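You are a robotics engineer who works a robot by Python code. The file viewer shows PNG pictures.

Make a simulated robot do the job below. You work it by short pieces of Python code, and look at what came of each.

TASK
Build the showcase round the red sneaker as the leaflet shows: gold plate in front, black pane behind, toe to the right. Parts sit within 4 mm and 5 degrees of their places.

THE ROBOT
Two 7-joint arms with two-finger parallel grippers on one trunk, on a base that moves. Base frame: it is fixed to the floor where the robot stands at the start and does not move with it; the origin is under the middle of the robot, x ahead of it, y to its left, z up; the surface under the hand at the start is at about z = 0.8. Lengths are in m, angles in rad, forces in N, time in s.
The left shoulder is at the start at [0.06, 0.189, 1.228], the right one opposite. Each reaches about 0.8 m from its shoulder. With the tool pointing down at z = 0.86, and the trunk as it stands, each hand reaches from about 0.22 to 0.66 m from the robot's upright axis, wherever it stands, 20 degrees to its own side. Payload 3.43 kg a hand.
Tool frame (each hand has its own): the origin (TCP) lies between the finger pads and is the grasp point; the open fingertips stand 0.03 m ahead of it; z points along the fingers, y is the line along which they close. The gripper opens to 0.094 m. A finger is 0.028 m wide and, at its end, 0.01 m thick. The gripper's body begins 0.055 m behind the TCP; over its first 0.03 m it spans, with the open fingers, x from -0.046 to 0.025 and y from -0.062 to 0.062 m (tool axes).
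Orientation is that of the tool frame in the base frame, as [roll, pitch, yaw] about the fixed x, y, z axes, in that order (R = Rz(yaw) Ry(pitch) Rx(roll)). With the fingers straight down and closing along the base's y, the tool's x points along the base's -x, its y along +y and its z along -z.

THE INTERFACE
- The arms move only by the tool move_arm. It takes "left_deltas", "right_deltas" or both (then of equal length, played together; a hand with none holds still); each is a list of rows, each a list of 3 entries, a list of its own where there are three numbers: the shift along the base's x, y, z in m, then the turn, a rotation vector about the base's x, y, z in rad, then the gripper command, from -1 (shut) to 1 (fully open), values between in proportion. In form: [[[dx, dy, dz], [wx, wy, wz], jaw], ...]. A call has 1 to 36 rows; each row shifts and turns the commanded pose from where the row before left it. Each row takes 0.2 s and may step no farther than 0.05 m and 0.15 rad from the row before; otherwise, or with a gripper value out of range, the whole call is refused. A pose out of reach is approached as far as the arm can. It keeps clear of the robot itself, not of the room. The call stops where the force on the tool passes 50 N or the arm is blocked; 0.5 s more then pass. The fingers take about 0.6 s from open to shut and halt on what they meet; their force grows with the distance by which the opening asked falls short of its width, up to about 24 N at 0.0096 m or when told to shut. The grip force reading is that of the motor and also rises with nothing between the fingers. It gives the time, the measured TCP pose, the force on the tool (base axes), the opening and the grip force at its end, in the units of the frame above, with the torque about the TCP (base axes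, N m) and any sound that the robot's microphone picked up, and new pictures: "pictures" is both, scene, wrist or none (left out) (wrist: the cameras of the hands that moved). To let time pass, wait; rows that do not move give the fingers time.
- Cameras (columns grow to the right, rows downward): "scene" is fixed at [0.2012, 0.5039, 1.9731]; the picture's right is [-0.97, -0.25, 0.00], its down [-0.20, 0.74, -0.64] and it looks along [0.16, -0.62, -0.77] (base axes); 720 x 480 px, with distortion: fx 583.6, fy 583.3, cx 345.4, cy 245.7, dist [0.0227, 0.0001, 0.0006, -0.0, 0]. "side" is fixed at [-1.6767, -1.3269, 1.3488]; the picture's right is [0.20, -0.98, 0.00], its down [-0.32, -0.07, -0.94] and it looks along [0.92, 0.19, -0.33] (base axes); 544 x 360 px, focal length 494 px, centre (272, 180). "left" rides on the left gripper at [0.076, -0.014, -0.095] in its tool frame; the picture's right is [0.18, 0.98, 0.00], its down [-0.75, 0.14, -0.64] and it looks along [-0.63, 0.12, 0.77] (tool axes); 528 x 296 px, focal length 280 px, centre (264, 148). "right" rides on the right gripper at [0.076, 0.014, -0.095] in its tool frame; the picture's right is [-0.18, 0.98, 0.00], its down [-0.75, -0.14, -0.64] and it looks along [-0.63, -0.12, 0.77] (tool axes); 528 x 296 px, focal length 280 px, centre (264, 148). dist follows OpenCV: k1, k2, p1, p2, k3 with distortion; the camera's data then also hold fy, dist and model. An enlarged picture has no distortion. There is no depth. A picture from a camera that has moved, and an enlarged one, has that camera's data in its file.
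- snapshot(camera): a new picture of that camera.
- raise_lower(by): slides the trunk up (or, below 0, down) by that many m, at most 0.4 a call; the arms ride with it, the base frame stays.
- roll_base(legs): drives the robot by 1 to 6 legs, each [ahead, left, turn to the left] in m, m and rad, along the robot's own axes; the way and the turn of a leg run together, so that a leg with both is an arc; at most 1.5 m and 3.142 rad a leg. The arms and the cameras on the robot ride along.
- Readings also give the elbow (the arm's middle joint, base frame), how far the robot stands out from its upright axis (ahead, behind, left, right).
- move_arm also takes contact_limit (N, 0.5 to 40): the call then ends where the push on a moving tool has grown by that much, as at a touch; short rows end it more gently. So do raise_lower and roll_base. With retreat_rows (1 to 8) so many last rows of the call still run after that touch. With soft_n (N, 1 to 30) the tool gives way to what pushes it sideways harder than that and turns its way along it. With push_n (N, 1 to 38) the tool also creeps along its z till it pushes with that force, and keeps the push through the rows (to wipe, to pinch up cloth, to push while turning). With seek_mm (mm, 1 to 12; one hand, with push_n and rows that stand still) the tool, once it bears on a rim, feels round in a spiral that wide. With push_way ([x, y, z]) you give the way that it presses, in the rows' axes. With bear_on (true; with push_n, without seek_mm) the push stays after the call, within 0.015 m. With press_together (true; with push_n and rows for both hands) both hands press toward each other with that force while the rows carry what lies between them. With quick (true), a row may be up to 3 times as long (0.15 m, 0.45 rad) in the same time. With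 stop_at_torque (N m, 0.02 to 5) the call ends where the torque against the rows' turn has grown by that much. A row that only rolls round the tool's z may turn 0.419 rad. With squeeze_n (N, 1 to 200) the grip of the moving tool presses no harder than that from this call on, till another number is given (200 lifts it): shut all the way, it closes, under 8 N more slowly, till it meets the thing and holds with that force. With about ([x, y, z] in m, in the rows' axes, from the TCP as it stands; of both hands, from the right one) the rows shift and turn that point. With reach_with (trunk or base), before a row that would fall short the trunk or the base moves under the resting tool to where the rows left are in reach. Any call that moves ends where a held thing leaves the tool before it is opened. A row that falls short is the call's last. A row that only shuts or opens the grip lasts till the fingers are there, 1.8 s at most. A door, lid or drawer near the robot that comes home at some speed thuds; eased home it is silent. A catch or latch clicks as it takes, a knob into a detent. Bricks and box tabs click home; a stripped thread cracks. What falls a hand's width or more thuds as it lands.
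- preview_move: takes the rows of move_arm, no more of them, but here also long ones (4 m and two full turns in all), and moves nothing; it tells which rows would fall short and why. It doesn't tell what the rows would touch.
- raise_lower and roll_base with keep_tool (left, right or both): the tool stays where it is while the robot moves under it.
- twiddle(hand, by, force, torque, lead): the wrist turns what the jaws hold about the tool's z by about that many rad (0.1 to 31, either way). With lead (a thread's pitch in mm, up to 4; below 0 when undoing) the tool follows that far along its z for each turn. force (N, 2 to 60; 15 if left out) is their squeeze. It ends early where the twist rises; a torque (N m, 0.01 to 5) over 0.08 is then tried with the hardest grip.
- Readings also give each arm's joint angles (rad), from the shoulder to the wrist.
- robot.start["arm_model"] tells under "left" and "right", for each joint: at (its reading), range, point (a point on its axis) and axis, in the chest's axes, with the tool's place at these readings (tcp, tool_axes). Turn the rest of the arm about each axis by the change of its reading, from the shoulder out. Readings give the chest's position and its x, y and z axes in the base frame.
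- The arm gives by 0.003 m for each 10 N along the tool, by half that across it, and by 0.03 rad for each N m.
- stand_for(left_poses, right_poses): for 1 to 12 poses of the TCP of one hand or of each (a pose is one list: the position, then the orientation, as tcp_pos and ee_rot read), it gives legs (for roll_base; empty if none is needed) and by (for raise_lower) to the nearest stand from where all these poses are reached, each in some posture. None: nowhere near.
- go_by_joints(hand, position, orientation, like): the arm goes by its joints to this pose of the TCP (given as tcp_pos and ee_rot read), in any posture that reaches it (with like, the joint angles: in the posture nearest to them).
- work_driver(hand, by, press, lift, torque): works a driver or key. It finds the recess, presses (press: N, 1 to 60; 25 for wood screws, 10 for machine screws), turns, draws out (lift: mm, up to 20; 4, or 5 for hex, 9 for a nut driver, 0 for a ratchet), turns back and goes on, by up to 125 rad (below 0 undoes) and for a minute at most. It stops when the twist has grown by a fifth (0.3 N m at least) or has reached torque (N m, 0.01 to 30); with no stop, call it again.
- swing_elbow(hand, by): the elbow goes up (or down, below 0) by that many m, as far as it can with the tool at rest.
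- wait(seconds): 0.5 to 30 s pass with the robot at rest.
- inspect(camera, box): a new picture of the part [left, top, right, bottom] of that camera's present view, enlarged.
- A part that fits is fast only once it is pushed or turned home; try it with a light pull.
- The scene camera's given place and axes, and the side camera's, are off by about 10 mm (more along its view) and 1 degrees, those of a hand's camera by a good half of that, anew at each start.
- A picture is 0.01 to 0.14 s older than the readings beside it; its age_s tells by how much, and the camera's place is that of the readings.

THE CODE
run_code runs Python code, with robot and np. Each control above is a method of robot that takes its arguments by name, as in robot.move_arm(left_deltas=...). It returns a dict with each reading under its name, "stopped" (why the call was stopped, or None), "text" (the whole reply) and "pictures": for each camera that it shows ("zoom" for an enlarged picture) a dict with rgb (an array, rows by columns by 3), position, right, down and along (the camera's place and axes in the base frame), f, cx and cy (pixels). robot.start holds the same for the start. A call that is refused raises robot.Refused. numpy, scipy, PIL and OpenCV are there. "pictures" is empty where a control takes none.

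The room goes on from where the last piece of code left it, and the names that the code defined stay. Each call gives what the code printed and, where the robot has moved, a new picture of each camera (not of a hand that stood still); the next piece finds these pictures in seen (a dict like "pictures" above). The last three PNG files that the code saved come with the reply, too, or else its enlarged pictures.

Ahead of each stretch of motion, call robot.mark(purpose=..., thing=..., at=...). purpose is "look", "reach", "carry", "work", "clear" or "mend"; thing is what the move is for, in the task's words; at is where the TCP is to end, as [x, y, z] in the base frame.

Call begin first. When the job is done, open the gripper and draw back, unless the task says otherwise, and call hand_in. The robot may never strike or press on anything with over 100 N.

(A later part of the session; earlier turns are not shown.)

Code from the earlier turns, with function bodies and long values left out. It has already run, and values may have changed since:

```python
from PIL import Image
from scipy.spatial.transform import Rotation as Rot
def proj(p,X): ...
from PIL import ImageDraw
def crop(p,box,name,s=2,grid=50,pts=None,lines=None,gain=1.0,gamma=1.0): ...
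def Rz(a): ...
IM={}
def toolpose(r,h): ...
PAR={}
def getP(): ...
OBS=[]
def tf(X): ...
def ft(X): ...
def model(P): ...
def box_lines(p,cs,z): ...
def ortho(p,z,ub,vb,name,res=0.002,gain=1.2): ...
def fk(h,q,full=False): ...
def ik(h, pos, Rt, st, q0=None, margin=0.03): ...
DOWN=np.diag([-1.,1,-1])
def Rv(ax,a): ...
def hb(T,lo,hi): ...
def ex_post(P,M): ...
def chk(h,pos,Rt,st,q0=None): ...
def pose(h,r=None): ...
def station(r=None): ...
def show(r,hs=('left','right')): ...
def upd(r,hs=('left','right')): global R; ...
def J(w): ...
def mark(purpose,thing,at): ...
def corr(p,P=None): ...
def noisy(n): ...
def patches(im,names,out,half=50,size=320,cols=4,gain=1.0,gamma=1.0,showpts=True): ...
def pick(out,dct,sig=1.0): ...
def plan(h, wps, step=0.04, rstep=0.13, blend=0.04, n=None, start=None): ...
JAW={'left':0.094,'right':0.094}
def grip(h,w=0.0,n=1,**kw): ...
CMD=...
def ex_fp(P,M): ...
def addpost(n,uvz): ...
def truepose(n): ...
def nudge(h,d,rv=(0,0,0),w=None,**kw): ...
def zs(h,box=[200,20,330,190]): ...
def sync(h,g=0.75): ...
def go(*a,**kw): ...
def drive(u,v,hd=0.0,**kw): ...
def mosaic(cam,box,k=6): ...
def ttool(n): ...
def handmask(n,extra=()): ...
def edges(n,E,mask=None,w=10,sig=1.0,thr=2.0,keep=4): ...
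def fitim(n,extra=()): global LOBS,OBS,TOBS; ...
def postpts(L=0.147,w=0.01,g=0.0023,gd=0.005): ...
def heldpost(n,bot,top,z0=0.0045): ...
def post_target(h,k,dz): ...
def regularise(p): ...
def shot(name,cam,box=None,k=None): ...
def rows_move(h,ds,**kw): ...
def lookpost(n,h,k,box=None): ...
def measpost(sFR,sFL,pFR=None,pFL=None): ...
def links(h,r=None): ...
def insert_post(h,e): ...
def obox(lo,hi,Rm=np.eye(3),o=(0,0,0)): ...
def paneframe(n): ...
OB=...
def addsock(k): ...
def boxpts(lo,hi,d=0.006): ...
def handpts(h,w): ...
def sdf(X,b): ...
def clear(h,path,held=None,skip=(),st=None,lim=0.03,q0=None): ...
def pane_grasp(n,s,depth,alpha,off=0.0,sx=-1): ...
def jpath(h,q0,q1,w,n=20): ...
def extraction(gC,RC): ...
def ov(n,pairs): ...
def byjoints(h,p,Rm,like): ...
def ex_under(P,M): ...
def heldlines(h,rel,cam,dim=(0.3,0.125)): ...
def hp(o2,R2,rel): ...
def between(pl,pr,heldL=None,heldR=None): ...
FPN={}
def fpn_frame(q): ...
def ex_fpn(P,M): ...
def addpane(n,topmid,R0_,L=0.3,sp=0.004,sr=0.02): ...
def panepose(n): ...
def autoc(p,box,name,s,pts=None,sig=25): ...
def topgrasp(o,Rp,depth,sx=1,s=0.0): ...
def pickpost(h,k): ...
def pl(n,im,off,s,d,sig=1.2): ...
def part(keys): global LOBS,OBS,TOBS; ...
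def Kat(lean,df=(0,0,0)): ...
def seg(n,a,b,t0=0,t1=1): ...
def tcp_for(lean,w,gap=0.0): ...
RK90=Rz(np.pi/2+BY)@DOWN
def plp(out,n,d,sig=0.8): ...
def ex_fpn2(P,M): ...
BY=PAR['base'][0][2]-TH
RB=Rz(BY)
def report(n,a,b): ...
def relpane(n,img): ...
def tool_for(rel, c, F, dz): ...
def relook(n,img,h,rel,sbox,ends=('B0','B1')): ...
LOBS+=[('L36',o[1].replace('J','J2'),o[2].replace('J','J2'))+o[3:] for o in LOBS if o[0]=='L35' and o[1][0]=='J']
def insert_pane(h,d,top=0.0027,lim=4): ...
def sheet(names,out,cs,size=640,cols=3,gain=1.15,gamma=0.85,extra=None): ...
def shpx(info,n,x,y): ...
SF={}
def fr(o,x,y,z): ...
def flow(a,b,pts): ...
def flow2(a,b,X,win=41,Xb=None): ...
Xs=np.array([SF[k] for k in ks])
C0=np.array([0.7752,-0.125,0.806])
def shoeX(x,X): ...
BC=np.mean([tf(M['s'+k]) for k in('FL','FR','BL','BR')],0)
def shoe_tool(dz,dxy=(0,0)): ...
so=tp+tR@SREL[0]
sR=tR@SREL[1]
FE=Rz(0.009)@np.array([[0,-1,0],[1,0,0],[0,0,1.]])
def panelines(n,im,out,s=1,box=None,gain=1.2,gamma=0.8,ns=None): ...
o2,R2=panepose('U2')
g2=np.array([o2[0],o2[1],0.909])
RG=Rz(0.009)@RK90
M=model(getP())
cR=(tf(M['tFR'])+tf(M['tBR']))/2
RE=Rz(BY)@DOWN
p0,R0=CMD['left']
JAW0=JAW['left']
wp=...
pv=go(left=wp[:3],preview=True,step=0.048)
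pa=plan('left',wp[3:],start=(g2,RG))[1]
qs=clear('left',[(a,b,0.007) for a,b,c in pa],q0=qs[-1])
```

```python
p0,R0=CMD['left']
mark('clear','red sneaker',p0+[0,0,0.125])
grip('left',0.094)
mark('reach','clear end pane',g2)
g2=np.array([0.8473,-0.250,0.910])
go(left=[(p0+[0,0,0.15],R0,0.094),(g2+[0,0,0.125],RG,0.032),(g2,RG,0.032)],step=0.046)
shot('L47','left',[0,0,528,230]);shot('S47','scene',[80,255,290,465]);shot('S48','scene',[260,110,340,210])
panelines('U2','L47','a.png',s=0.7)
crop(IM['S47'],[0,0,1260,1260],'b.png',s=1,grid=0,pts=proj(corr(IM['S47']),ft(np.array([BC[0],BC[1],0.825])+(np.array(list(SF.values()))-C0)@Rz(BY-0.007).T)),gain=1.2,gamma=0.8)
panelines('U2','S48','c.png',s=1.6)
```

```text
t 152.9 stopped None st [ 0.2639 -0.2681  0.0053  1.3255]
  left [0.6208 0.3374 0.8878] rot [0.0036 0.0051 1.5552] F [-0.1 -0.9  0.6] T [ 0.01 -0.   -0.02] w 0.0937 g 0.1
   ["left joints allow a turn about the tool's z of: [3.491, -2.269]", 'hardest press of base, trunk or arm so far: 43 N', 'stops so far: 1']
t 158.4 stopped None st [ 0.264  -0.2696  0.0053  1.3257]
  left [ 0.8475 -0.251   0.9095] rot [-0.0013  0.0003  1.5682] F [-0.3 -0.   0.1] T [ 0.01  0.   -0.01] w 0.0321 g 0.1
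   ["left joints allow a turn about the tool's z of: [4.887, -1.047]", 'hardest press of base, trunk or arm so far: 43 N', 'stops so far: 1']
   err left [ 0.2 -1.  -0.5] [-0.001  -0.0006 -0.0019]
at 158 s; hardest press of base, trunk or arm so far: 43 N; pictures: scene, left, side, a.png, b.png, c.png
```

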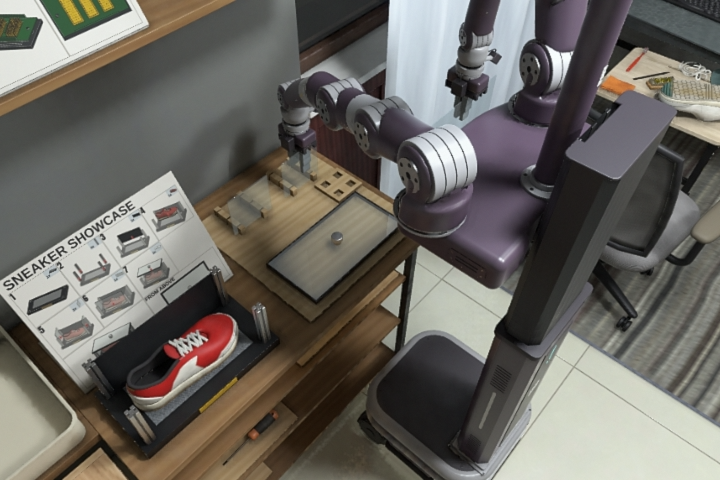

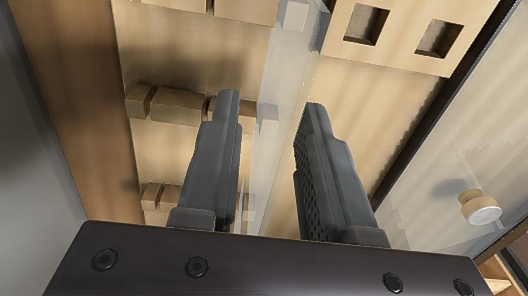

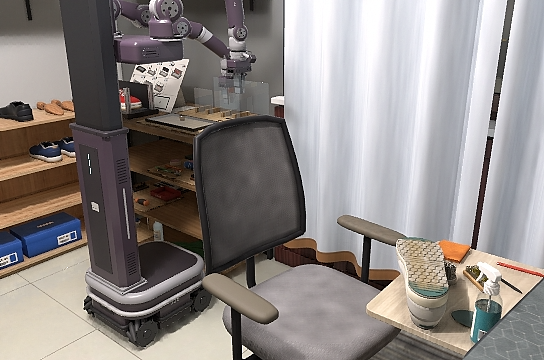

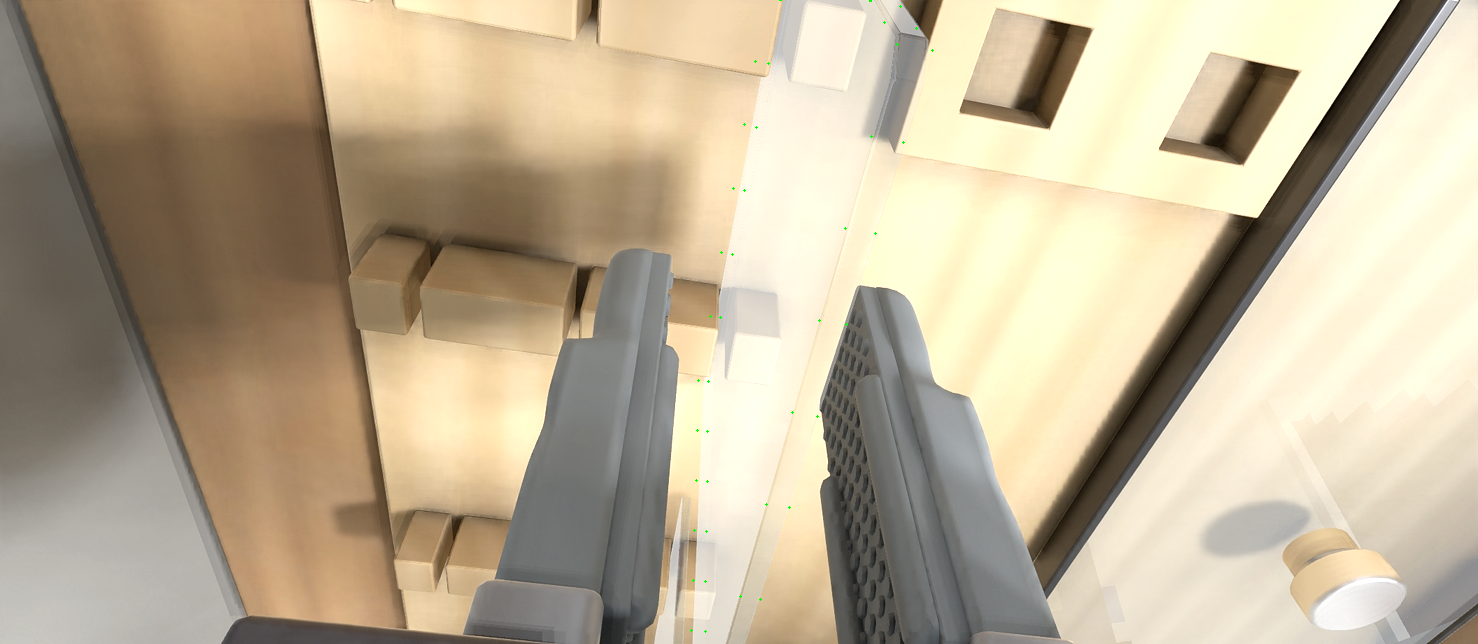

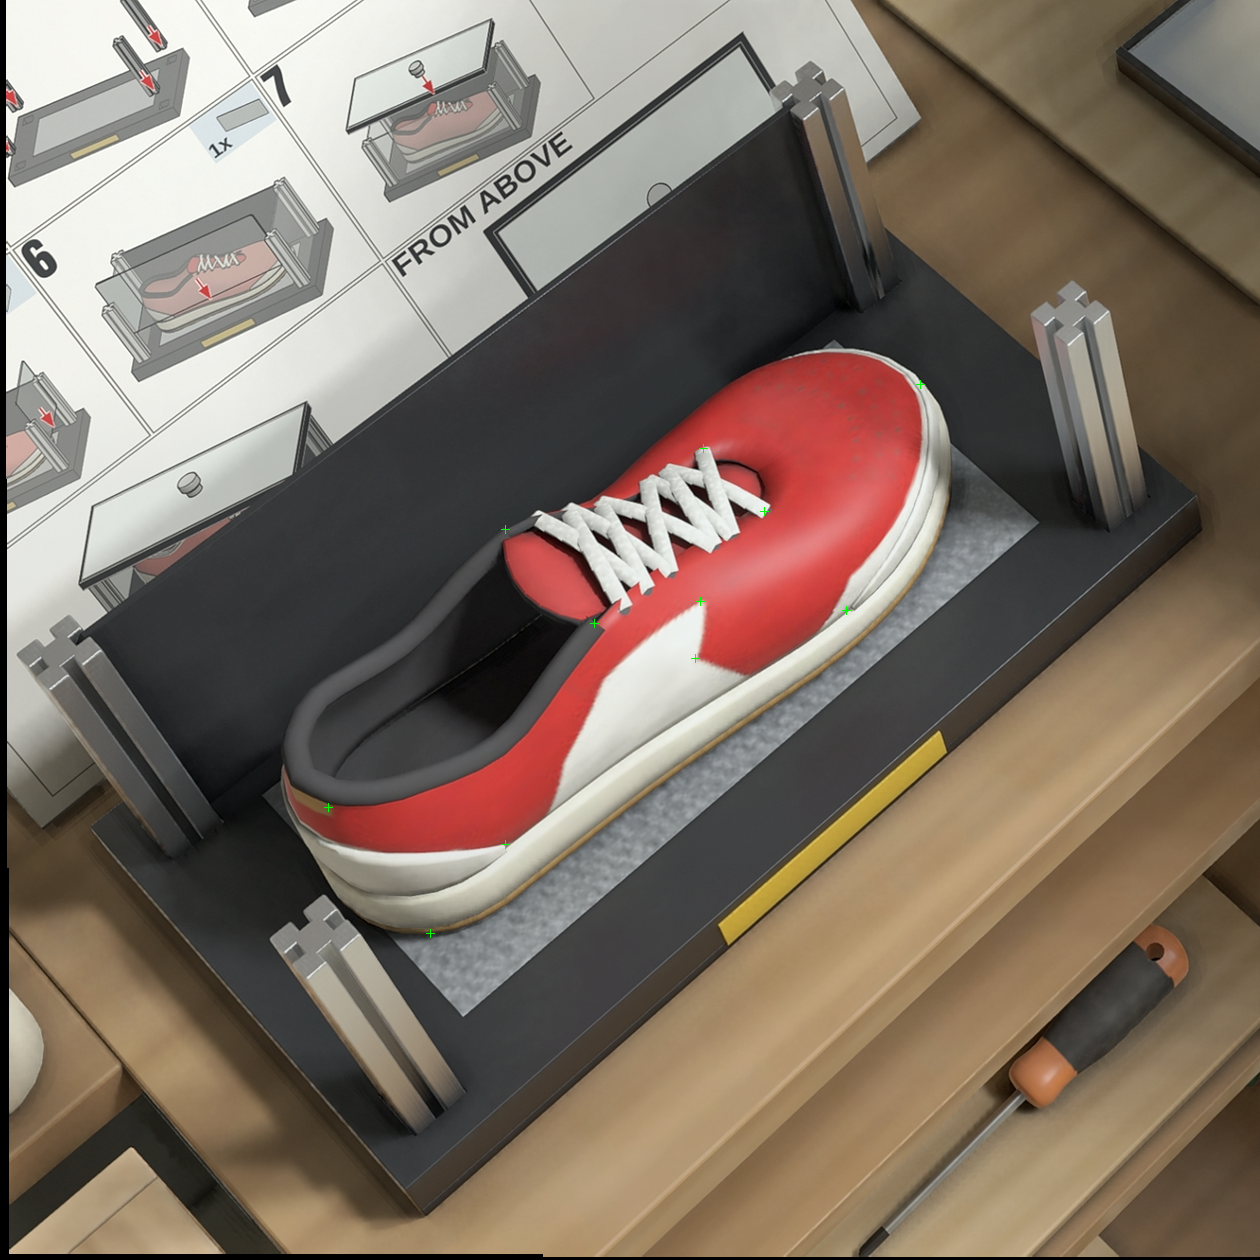

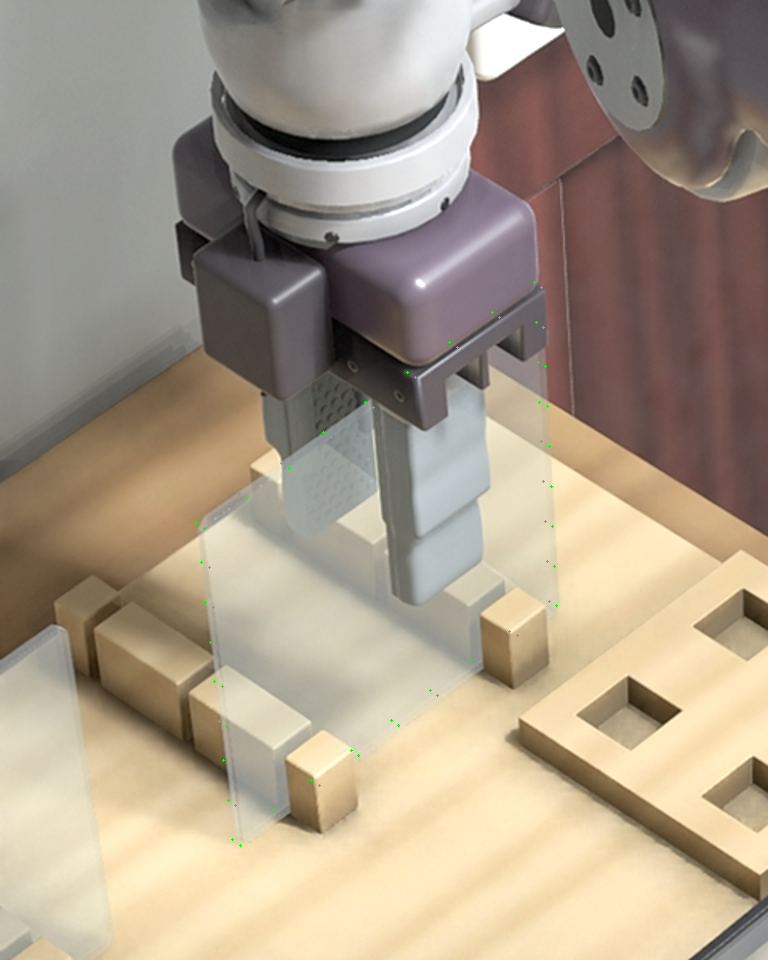

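```python
grip('left',0)
shot('L48','left',[130,0,400,240],k=6);shot('S49','scene',[260,110,340,210]);shot('D49','side',[200,70,260,125])
tp,tR=truepose('L48');print(tp,Rot.from_matrix(tR@RK90.T).as_rotvec())
addpane('V2',panepose('U2')[0],FE,L=0.134,sp=0.002,sr=0.015)
panelines('V2','L48','a.png',s=0.9,gain=1.0,gamma=1.0);panelines('V2','S49','b.png',s=2,gain=1.0,gamma=1.2);panelines('V2','D49','c.png',s=3,gain=1.0,gamma=1.0)
```

```text
t 159.2 stopped None st [ 0.2641 -0.2695  0.0053  1.3257]
  left [ 0.8471 -0.2513  0.909 ] rot [-0.0003  0.0013  1.5682] F [-0.4 -0.   0.2] T [ 0.04  0.02 -0.01] w 0.0066 g 24.1
   ["left joints allow a turn about the tool's z of: [4.887, -1.047]", 'hardest press of base, trunk or arm so far: 43 N', 'stops so far: 1']
[ 0.8472 -0.2514  0.9087] [-0.0024  0.0014  0.006 ]
at 159 s; hardest press of base, trunk or arm so far: 43 N; pictures: scene, left, side, a.png, b.png, c.png
```

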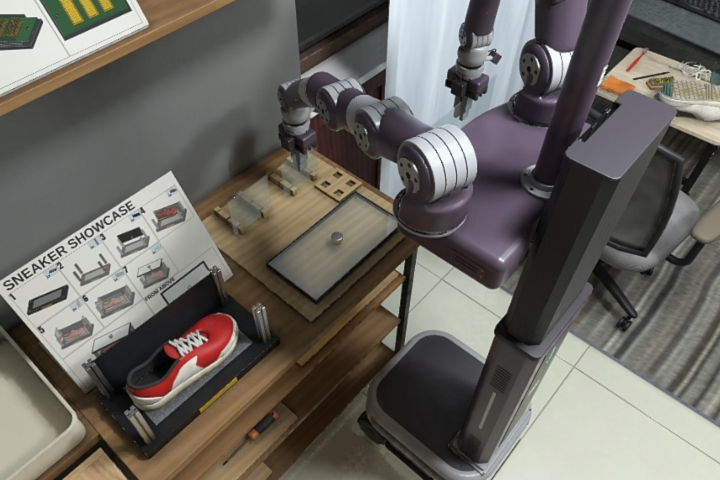

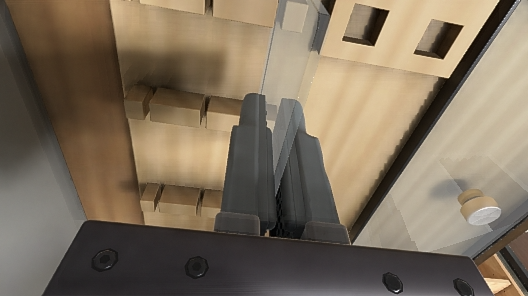

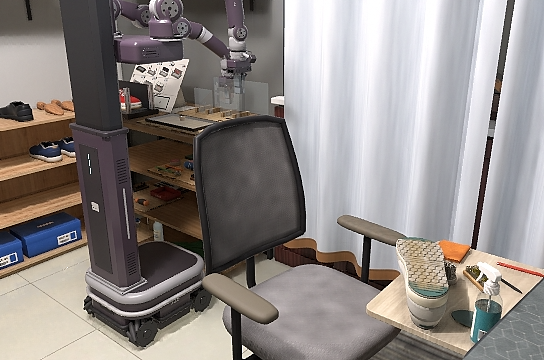

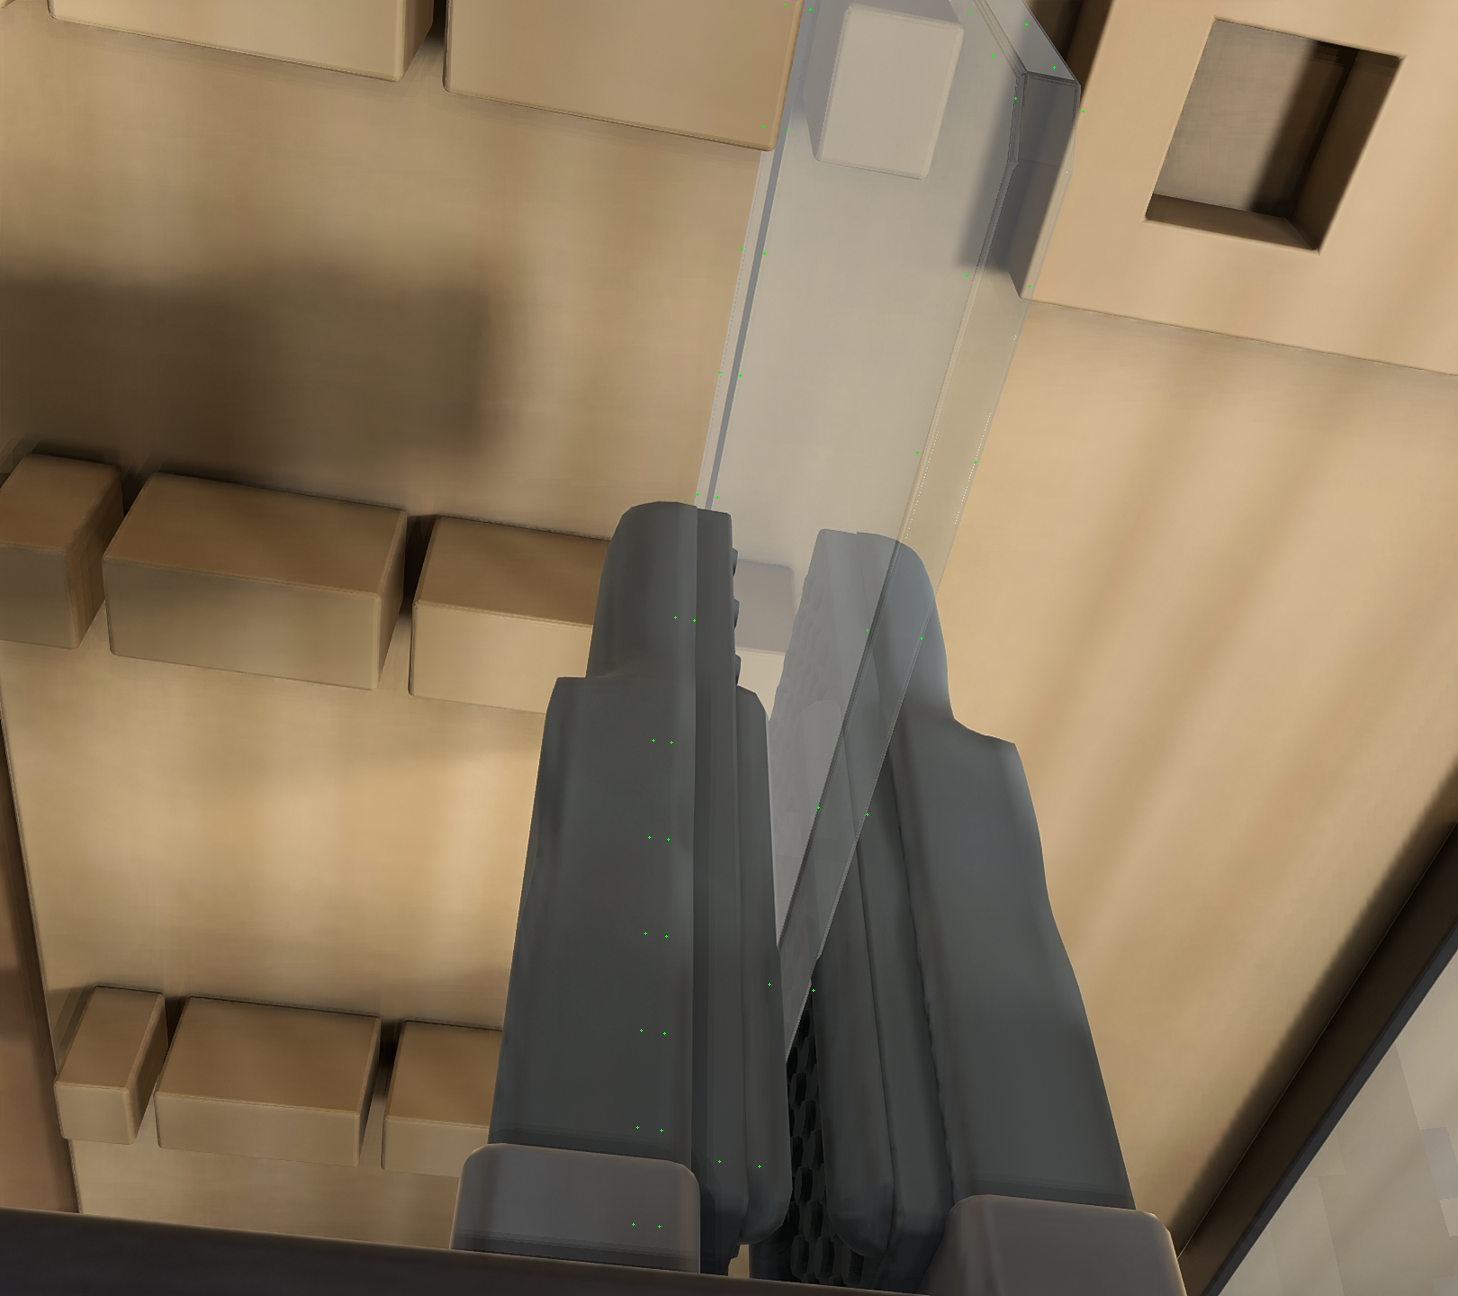

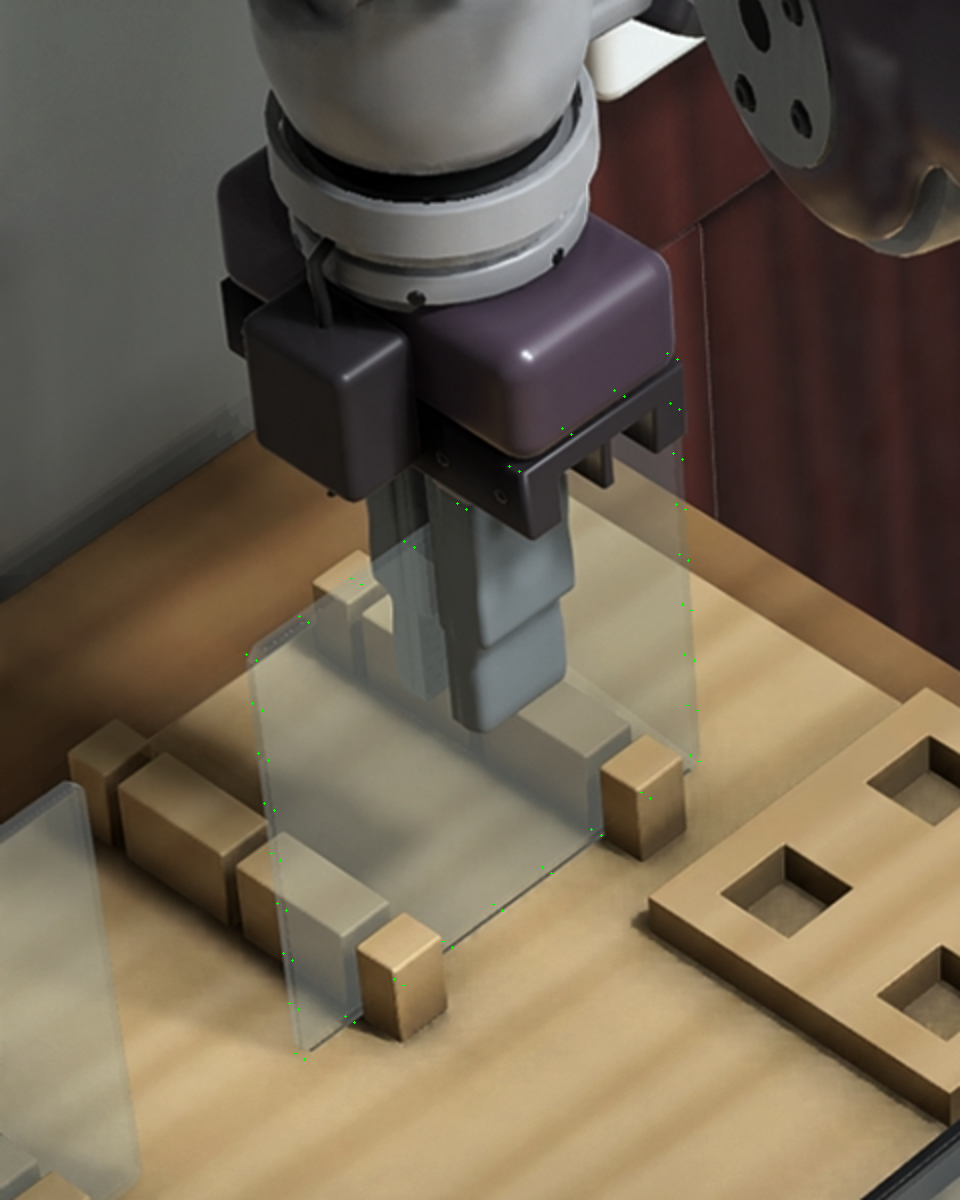

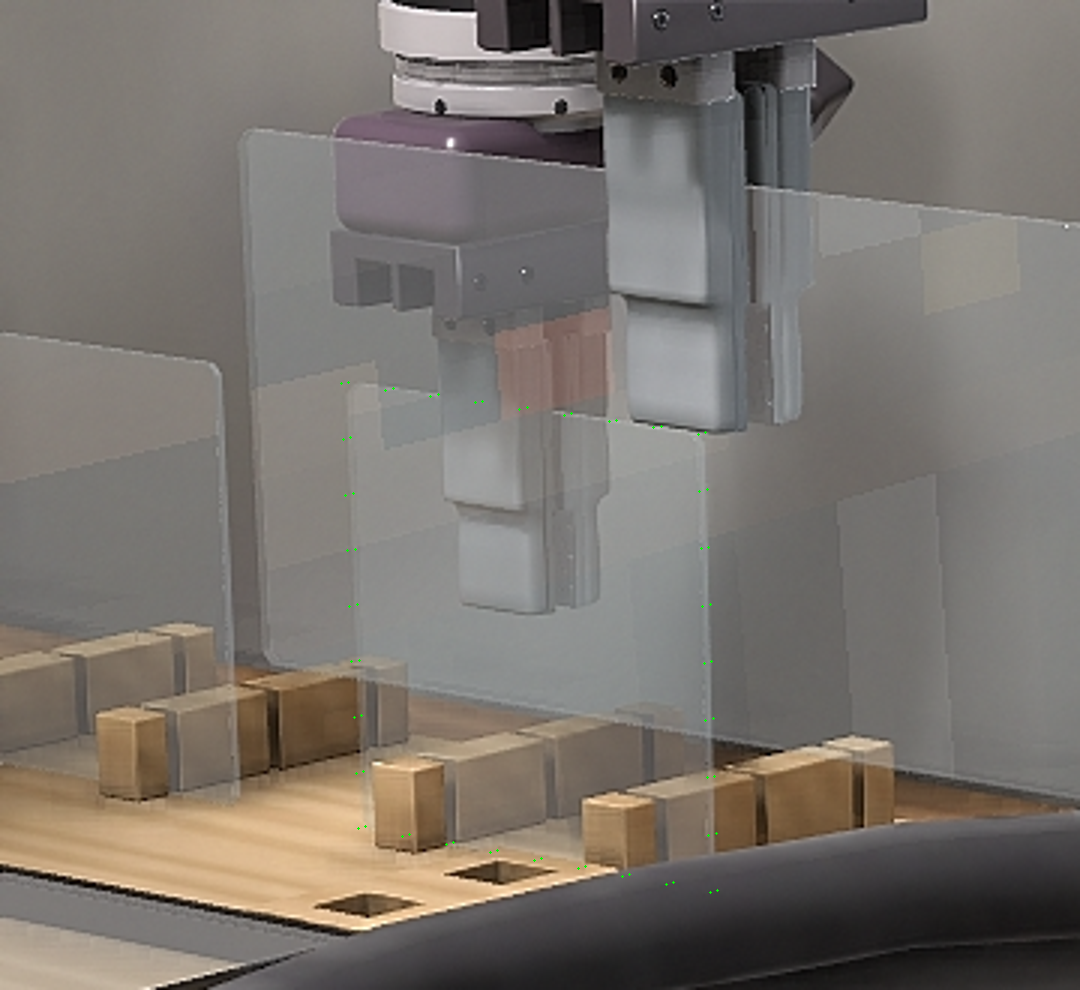

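```python
pl('V2','L48',(0,0),0.9,{'T0m-T1m':[(1012,165),(960,350),(900,545),(820,800),(780,935)],'T0p-T1p':[(1072,170),(1015,338),(957,523),(868,808),(815,970)],'T0m-B0m':[(975,0),(1018,72)],'T0p-B0p':[(1027,0),(1077,82)],'B0m-B1m':[(760,152),(727,330),(696,500)]},sig=2.5)
pl('V2','S49',(0,0),2,{'T1m-B1m':[(250,680),(267,800),(293,1030)],'T0m-T1m':[(270,634),(310,607)],'T0p-B0p':[(683,470),(691,610),(699,745)],'B0p-B1p':[(330,1036),(470,935),(590,843)]},sig=0.8)
pl('V2','D49',(0,0),3,{'T0-T1':[(365,386),(430,395),(620,422)],'T1p-B1p':[(347,410),(355,560),(361,700)],'T0m-B0m':[(706,460),(712,690)]},sig=1)
part(['fpn_V2','n_L48'])
rel2=relpane('V2','L48');print(rel2[0],rel2[1].round(4))
M=model(getP());print({k:tf(M['t'+k]).round(4) for k in('FL','FR','BL','BR')})
# pane e1=+v now (tool -x); at the target tool x=-u so e1=+u: posts FR -> BR
c_,F_,_,_=report('V2','FR','BR')
pt,Rt=tool_for(rel2,c_,F_,0.008);print(pt,Rot.from_matrix(Rt@DOWN.T).as_rotvec())
p0,R0=CMD['left']
heldE=boxpts((-0.067,-0.0015,-0.125),(0.067,0.0015,0))@rel2[1].T+rel2[0]
wp=[(p0+[0,0,0.075],R0,None),(pt+[0.035,-0.11,0.022],Rz(0.25)@Rt,None),(pt+[0,0,0.018],Rt,None),(pt,Rt,None)]
pv=go(left=wp,preview=True,step=0.042);OB.pop('E2')
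qs=clear('left',pv['left'][1],heldE);print(np.array(qs).round(2))
```

```text
n_L48 [ 0.0003 -0.0004  0.0004 -0.     -0.0004  0.0006] +- [0.0002 0.0004 0.0005 0.001  0.001  0.001 ]
fpn_V2 [ 0.8476 -0.2504  0.9321 -0.0015  0.0001 -0.0084] +- [0.0003 0.0003 0.0003 0.0033 0.0017 0.0021]
rms 2.4428256064480336 [('L48', 'V2T0m-V2T1m', [-6.4]), ('L48', 'V2T0m-V2T1m', [-8.4])]
[-0.0012  0.0001 -0.023 ] [[-1.      0.0036  0.0008]
 [ 0.0036  1.      0.001 ]
 [-0.0008  0.001  -1.    ]]
{'FL': array([0.5531, 0.4734, 0.951 ]), 'FR': array([0.5501, 0.1634, 0.9514]), 'BL': array([0.6971, 0.4724, 0.9509]), 'BR': array([0.694 , 0.1621, 0.9514])}
span 0.14395835192878648 ends (along, across, up) mm [ 230.2 -477.7 -143.6] [ 228.8 -344.7 -143.8] turn needed [ 0.0011 -0.0012 -1.5808]
[0.6208 0.1627 1.0608] [ 0.001   0.0008 -0.0131]
17 every row is in reach
left ik err 0.0 mm q end [ 0.67  0.67  0.35  1.74 -0.01  0.38 -0.69] {'held/rack': (-5, 0), 'held/postBR': (7, 16), 'held/postFR': (7, 16), 'held/black': (10, 16), 'held/E1': (12, 3), 'held/board': (24, 0), 'held/table': (30, 0)}
[[-0.32  1.68 -0.09  0.62  0.    0.93  1.88]
 [-0.32  1.52 -0.06  0.8   0.    0.88  1.88]
 [-0.29  1.38 -0.03  1.    0.    0.8   1.77]
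 [-0.25  1.25  0.01  1.19  0.    0.69  1.61]
 [-0.2   1.15  0.05  1.33  0.    0.61  1.44]
 [-0.15  1.05  0.1   1.45 -0.    0.54  1.26]
 [-0.09  0.97  0.15  1.54 -0.    0.49  1.08]
 [-0.03  0.88  0.2   1.62 -0.    0.44  0.9 ]
 [ 0.04  0.8   0.25  1.68 -0.    0.41  0.71]
 [ 0.11  0.73  0.29  1.74 -0.    0.38  0.51]
 [ 0.19  0.67  0.32  1.78 -0.    0.37  0.31]
 [ 0.27  0.61  0.35  1.82 -0.01  0.36  0.1 ]
 [ 0.36  0.57  0.37  1.84 -0.01  0.36 -0.11]
 [ 0.47  0.57  0.36  1.84 -0.01  0.37 -0.31]
 [ 0.57  0.59  0.35  1.8  -0.01  0.39 -0.5 ]
 [ 0.67  0.63  0.34  1.76 -0.01  0.41 -0.68]
 [ 0.67  0.67  0.35  1.74 -0.01  0.38 -0.69]]
at 159 s; hardest press of base, trunk or arm so far: 43 N; pictures: scene, side
```

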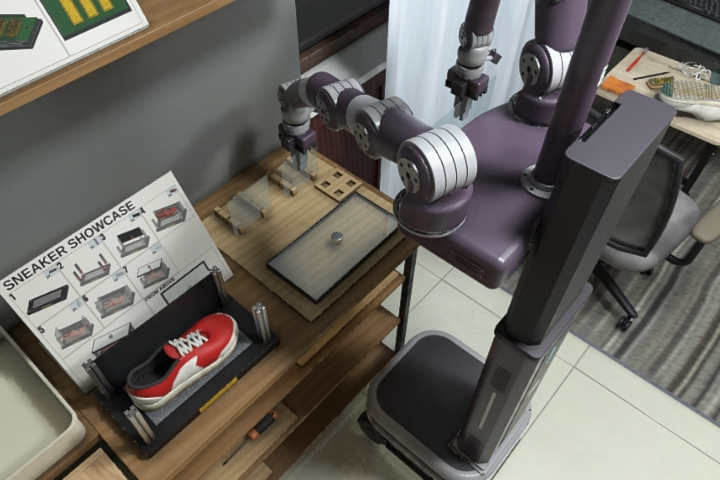

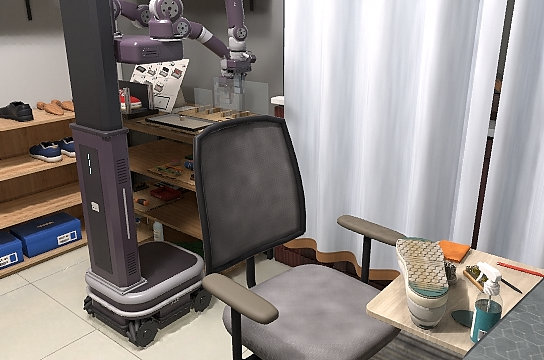

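```python
wp=[(p0+[0,0,0.14],R0,None),(pt+[0.03,-0.10,0.026],Rz(0.15)@Rt,None),(pt+[0,0,0.02],Rt,None),(pt,Rt,None)]
pa=plan('left',wp,0.042,start=CMD['left'])[1];qs=clear('left',pa,heldE)
mark('carry','clear end pane',pt-[0,0,0.134])
go(left=wp,step=0.042)
shot('L50','left',[130,0,400,240],k=6);shot('S50','scene',[185,215,290,345]);shot('D50','side',[115,55,175,125])
tp,tR=truepose('L50');addpane('W2',tp+tR@rel2[0],tR@rel2[1],L=0.134,sp=0.001,sr=0.003)
report('W2','FR','BR')
panelines('W2','L50','a.png',s=0.9,gain=1.0,gamma=0.9);panelines('W2','S50','b.png',s=1.8,gain=1.1,gamma=0.9);panelines('W2','D50','c.png',s=3,gain=1.0,gamma=1.0)
```

```text
left ik err 0.0 mm q end [ 0.67  0.7   0.29  1.77 -0.01  0.37 -0.69] {'held/rack': (-5, 0), 'held/postBR': (7, 18), 'held/postFR': (7, 18), 'held/black': (10, 18), 'fore/shelfB': (15, 5), 'held/E1': (23, 4.5), 'held/board': (24, 0), 'held/table': (30, 0)}
t 164.1 stopped None st [ 0.2626 -0.2683  0.0053  1.3259]
  left [0.6208 0.1636 1.0606] rot [-0.0016  0.001  -0.01  ] F [-1.  -0.5 -0.5] T [-0.02 -0.01 -0.01] w 0.0066 g 24.0
   ["left joints allow a turn about the tool's z of: [2.269, -3.665]", 'hardest press of base, trunk or arm so far: 43 N', 'stops so far: 1']
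   err left [ 0.   0.9 -0.2] [-0.0026  0.0003  0.0031]
span 0.14395835192878648 ends (along, across, up) mm [-66.5   0.9   7.3] [66.5  1.4  7.2] turn needed [ 0.0014 -0.0006 -0.0031]
at 164 s; hardest press of base, trunk or arm so far: 43 N; pictures: scene, left, side, a.png, b.png, c.png
```

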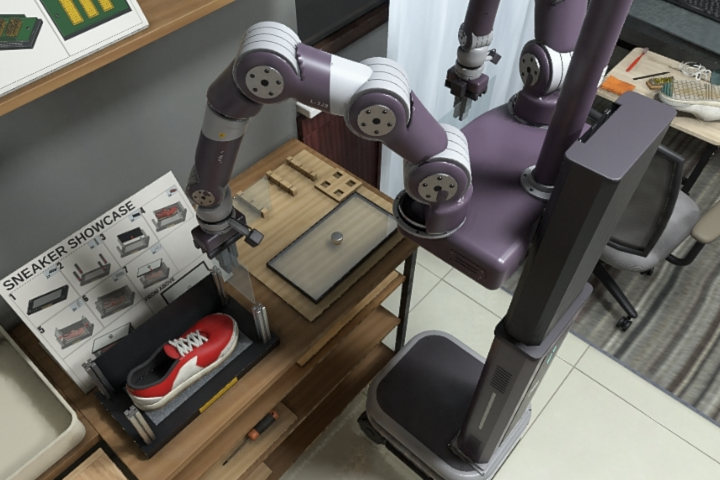

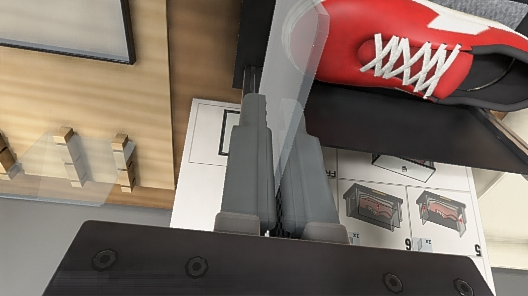

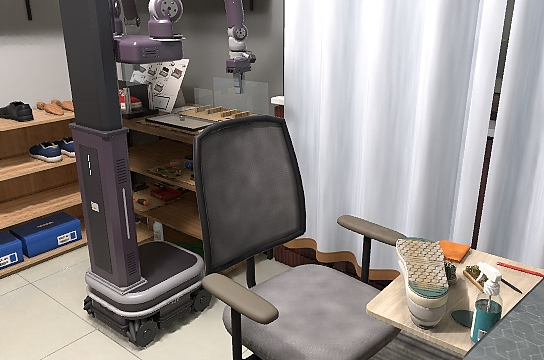

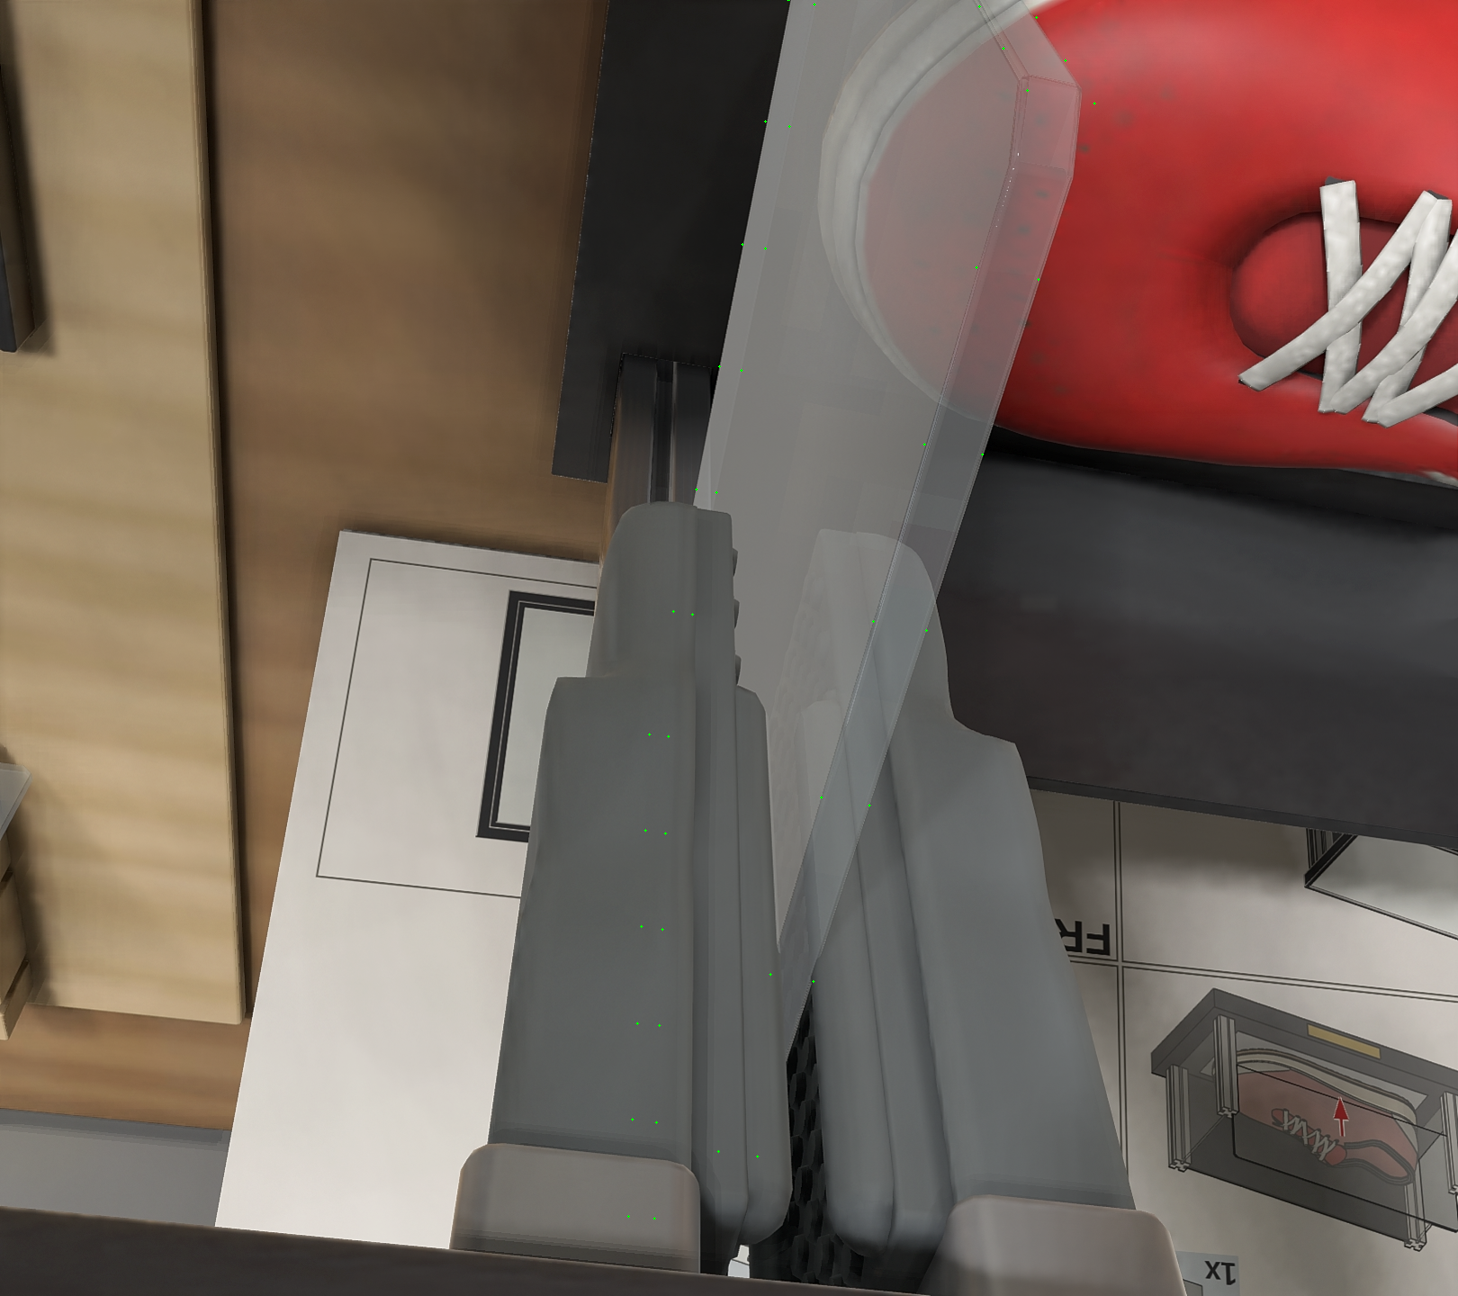

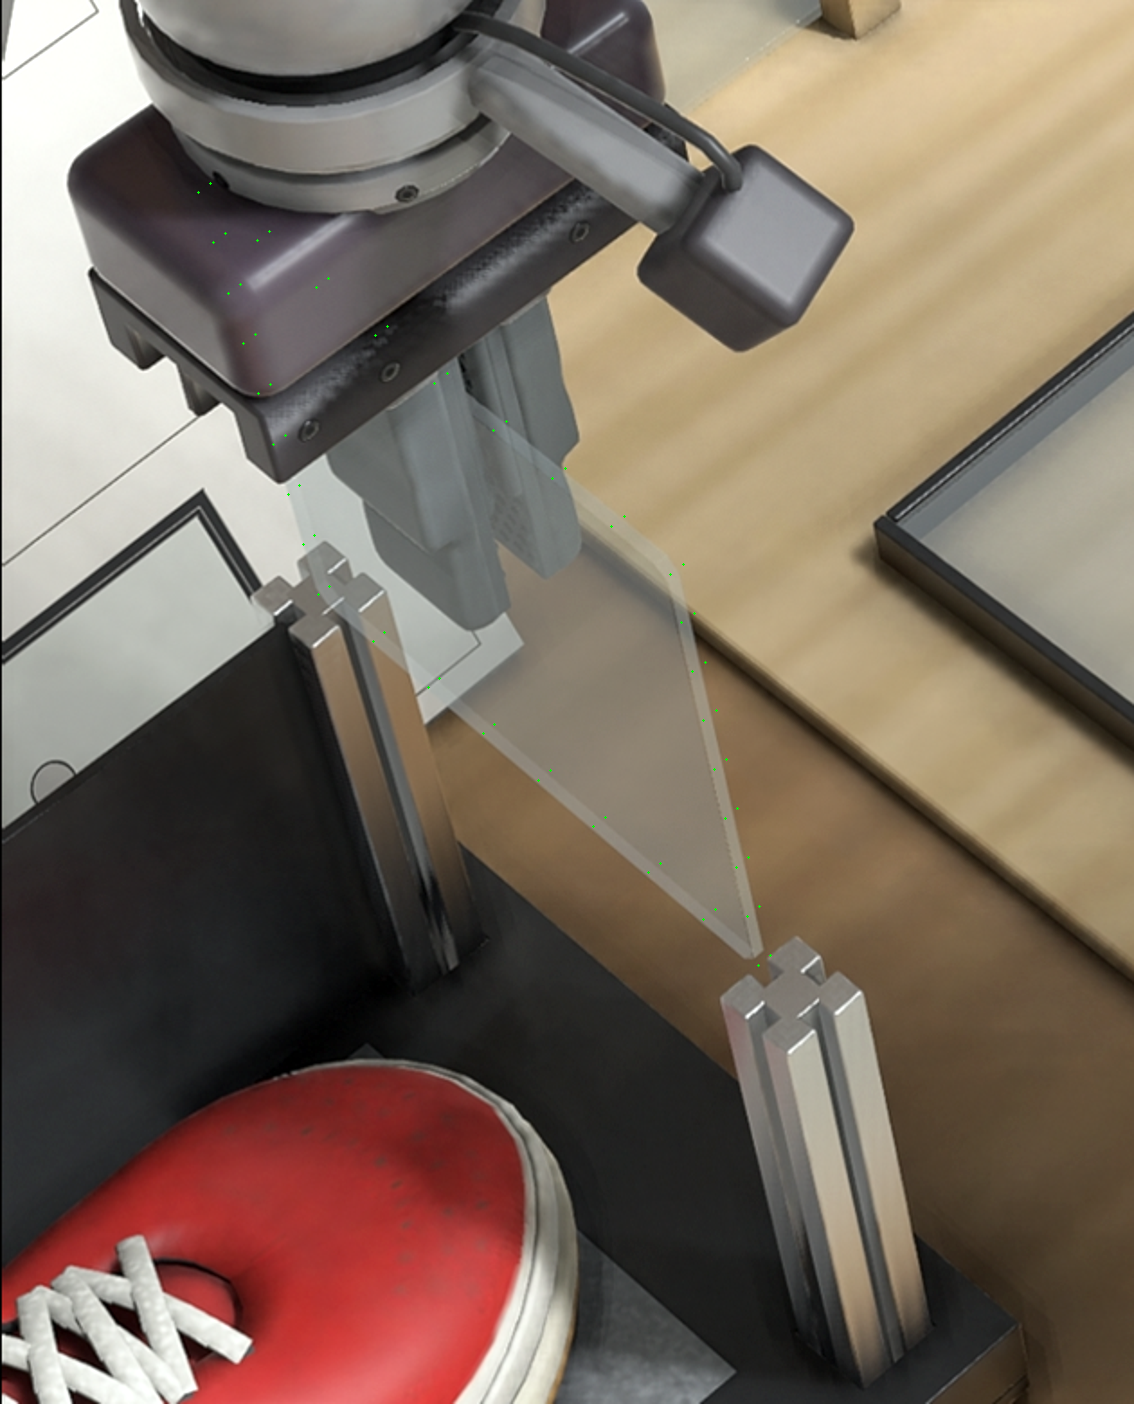

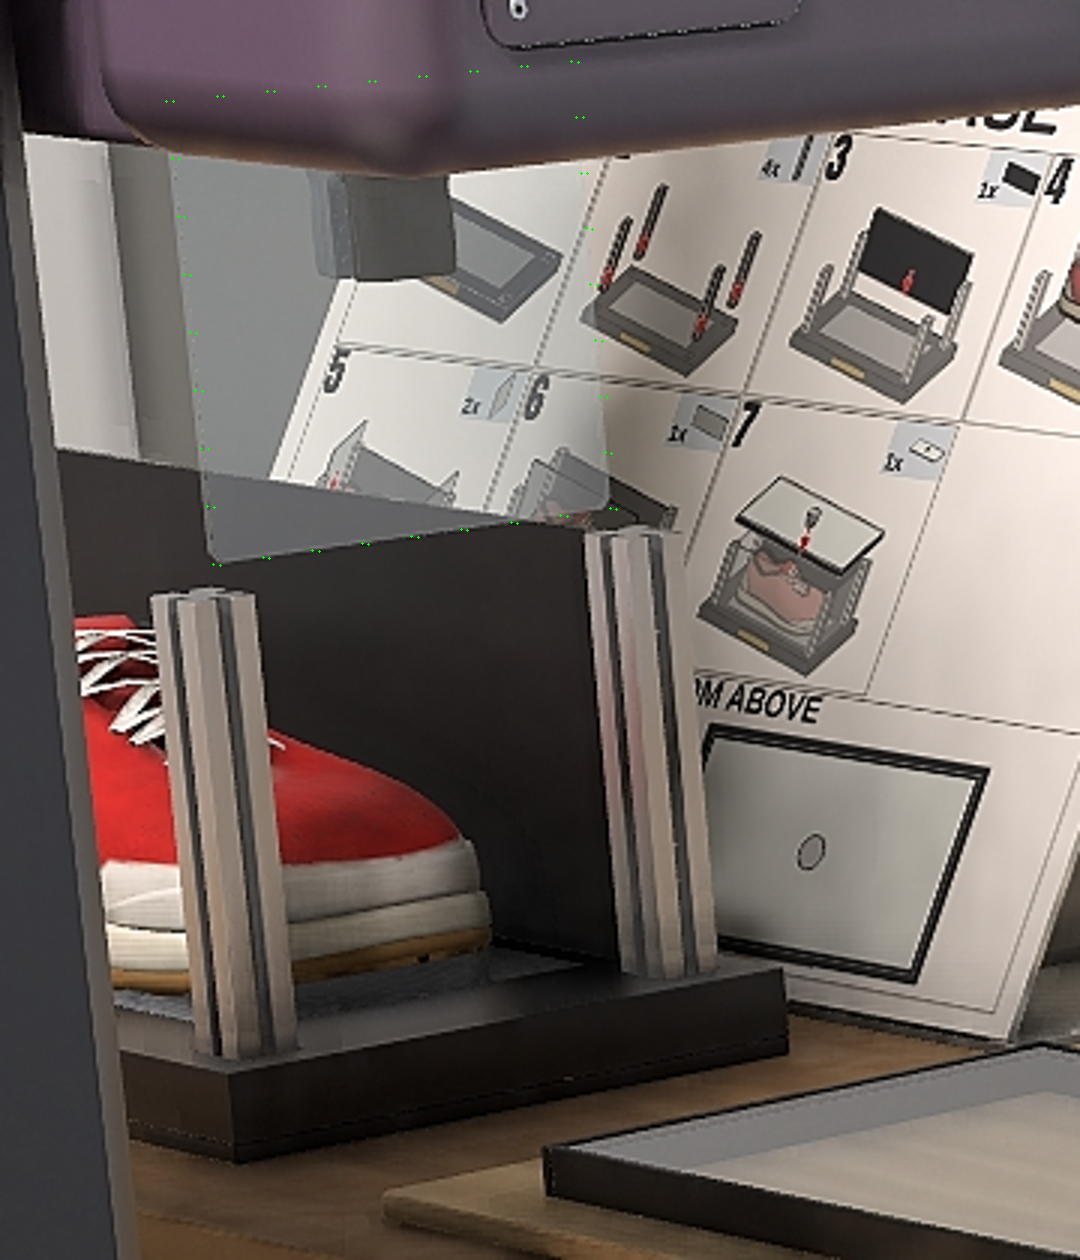

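```python
patches('S50',['W2B0','W2B1','W2T0'],'c1.png',half=50,size=600,cols=3,gain=1.15,gamma=0.9,showpts=False)
patches('D50',['W2B0','W2B1'],'c2.png',half=40,size=600,cols=2,gain=1.2,gamma=0.8,showpts=False)
```

```text
at 164 s; hardest press of base, trunk or arm so far: 43 N; pictures: c1.png, c2.png
```

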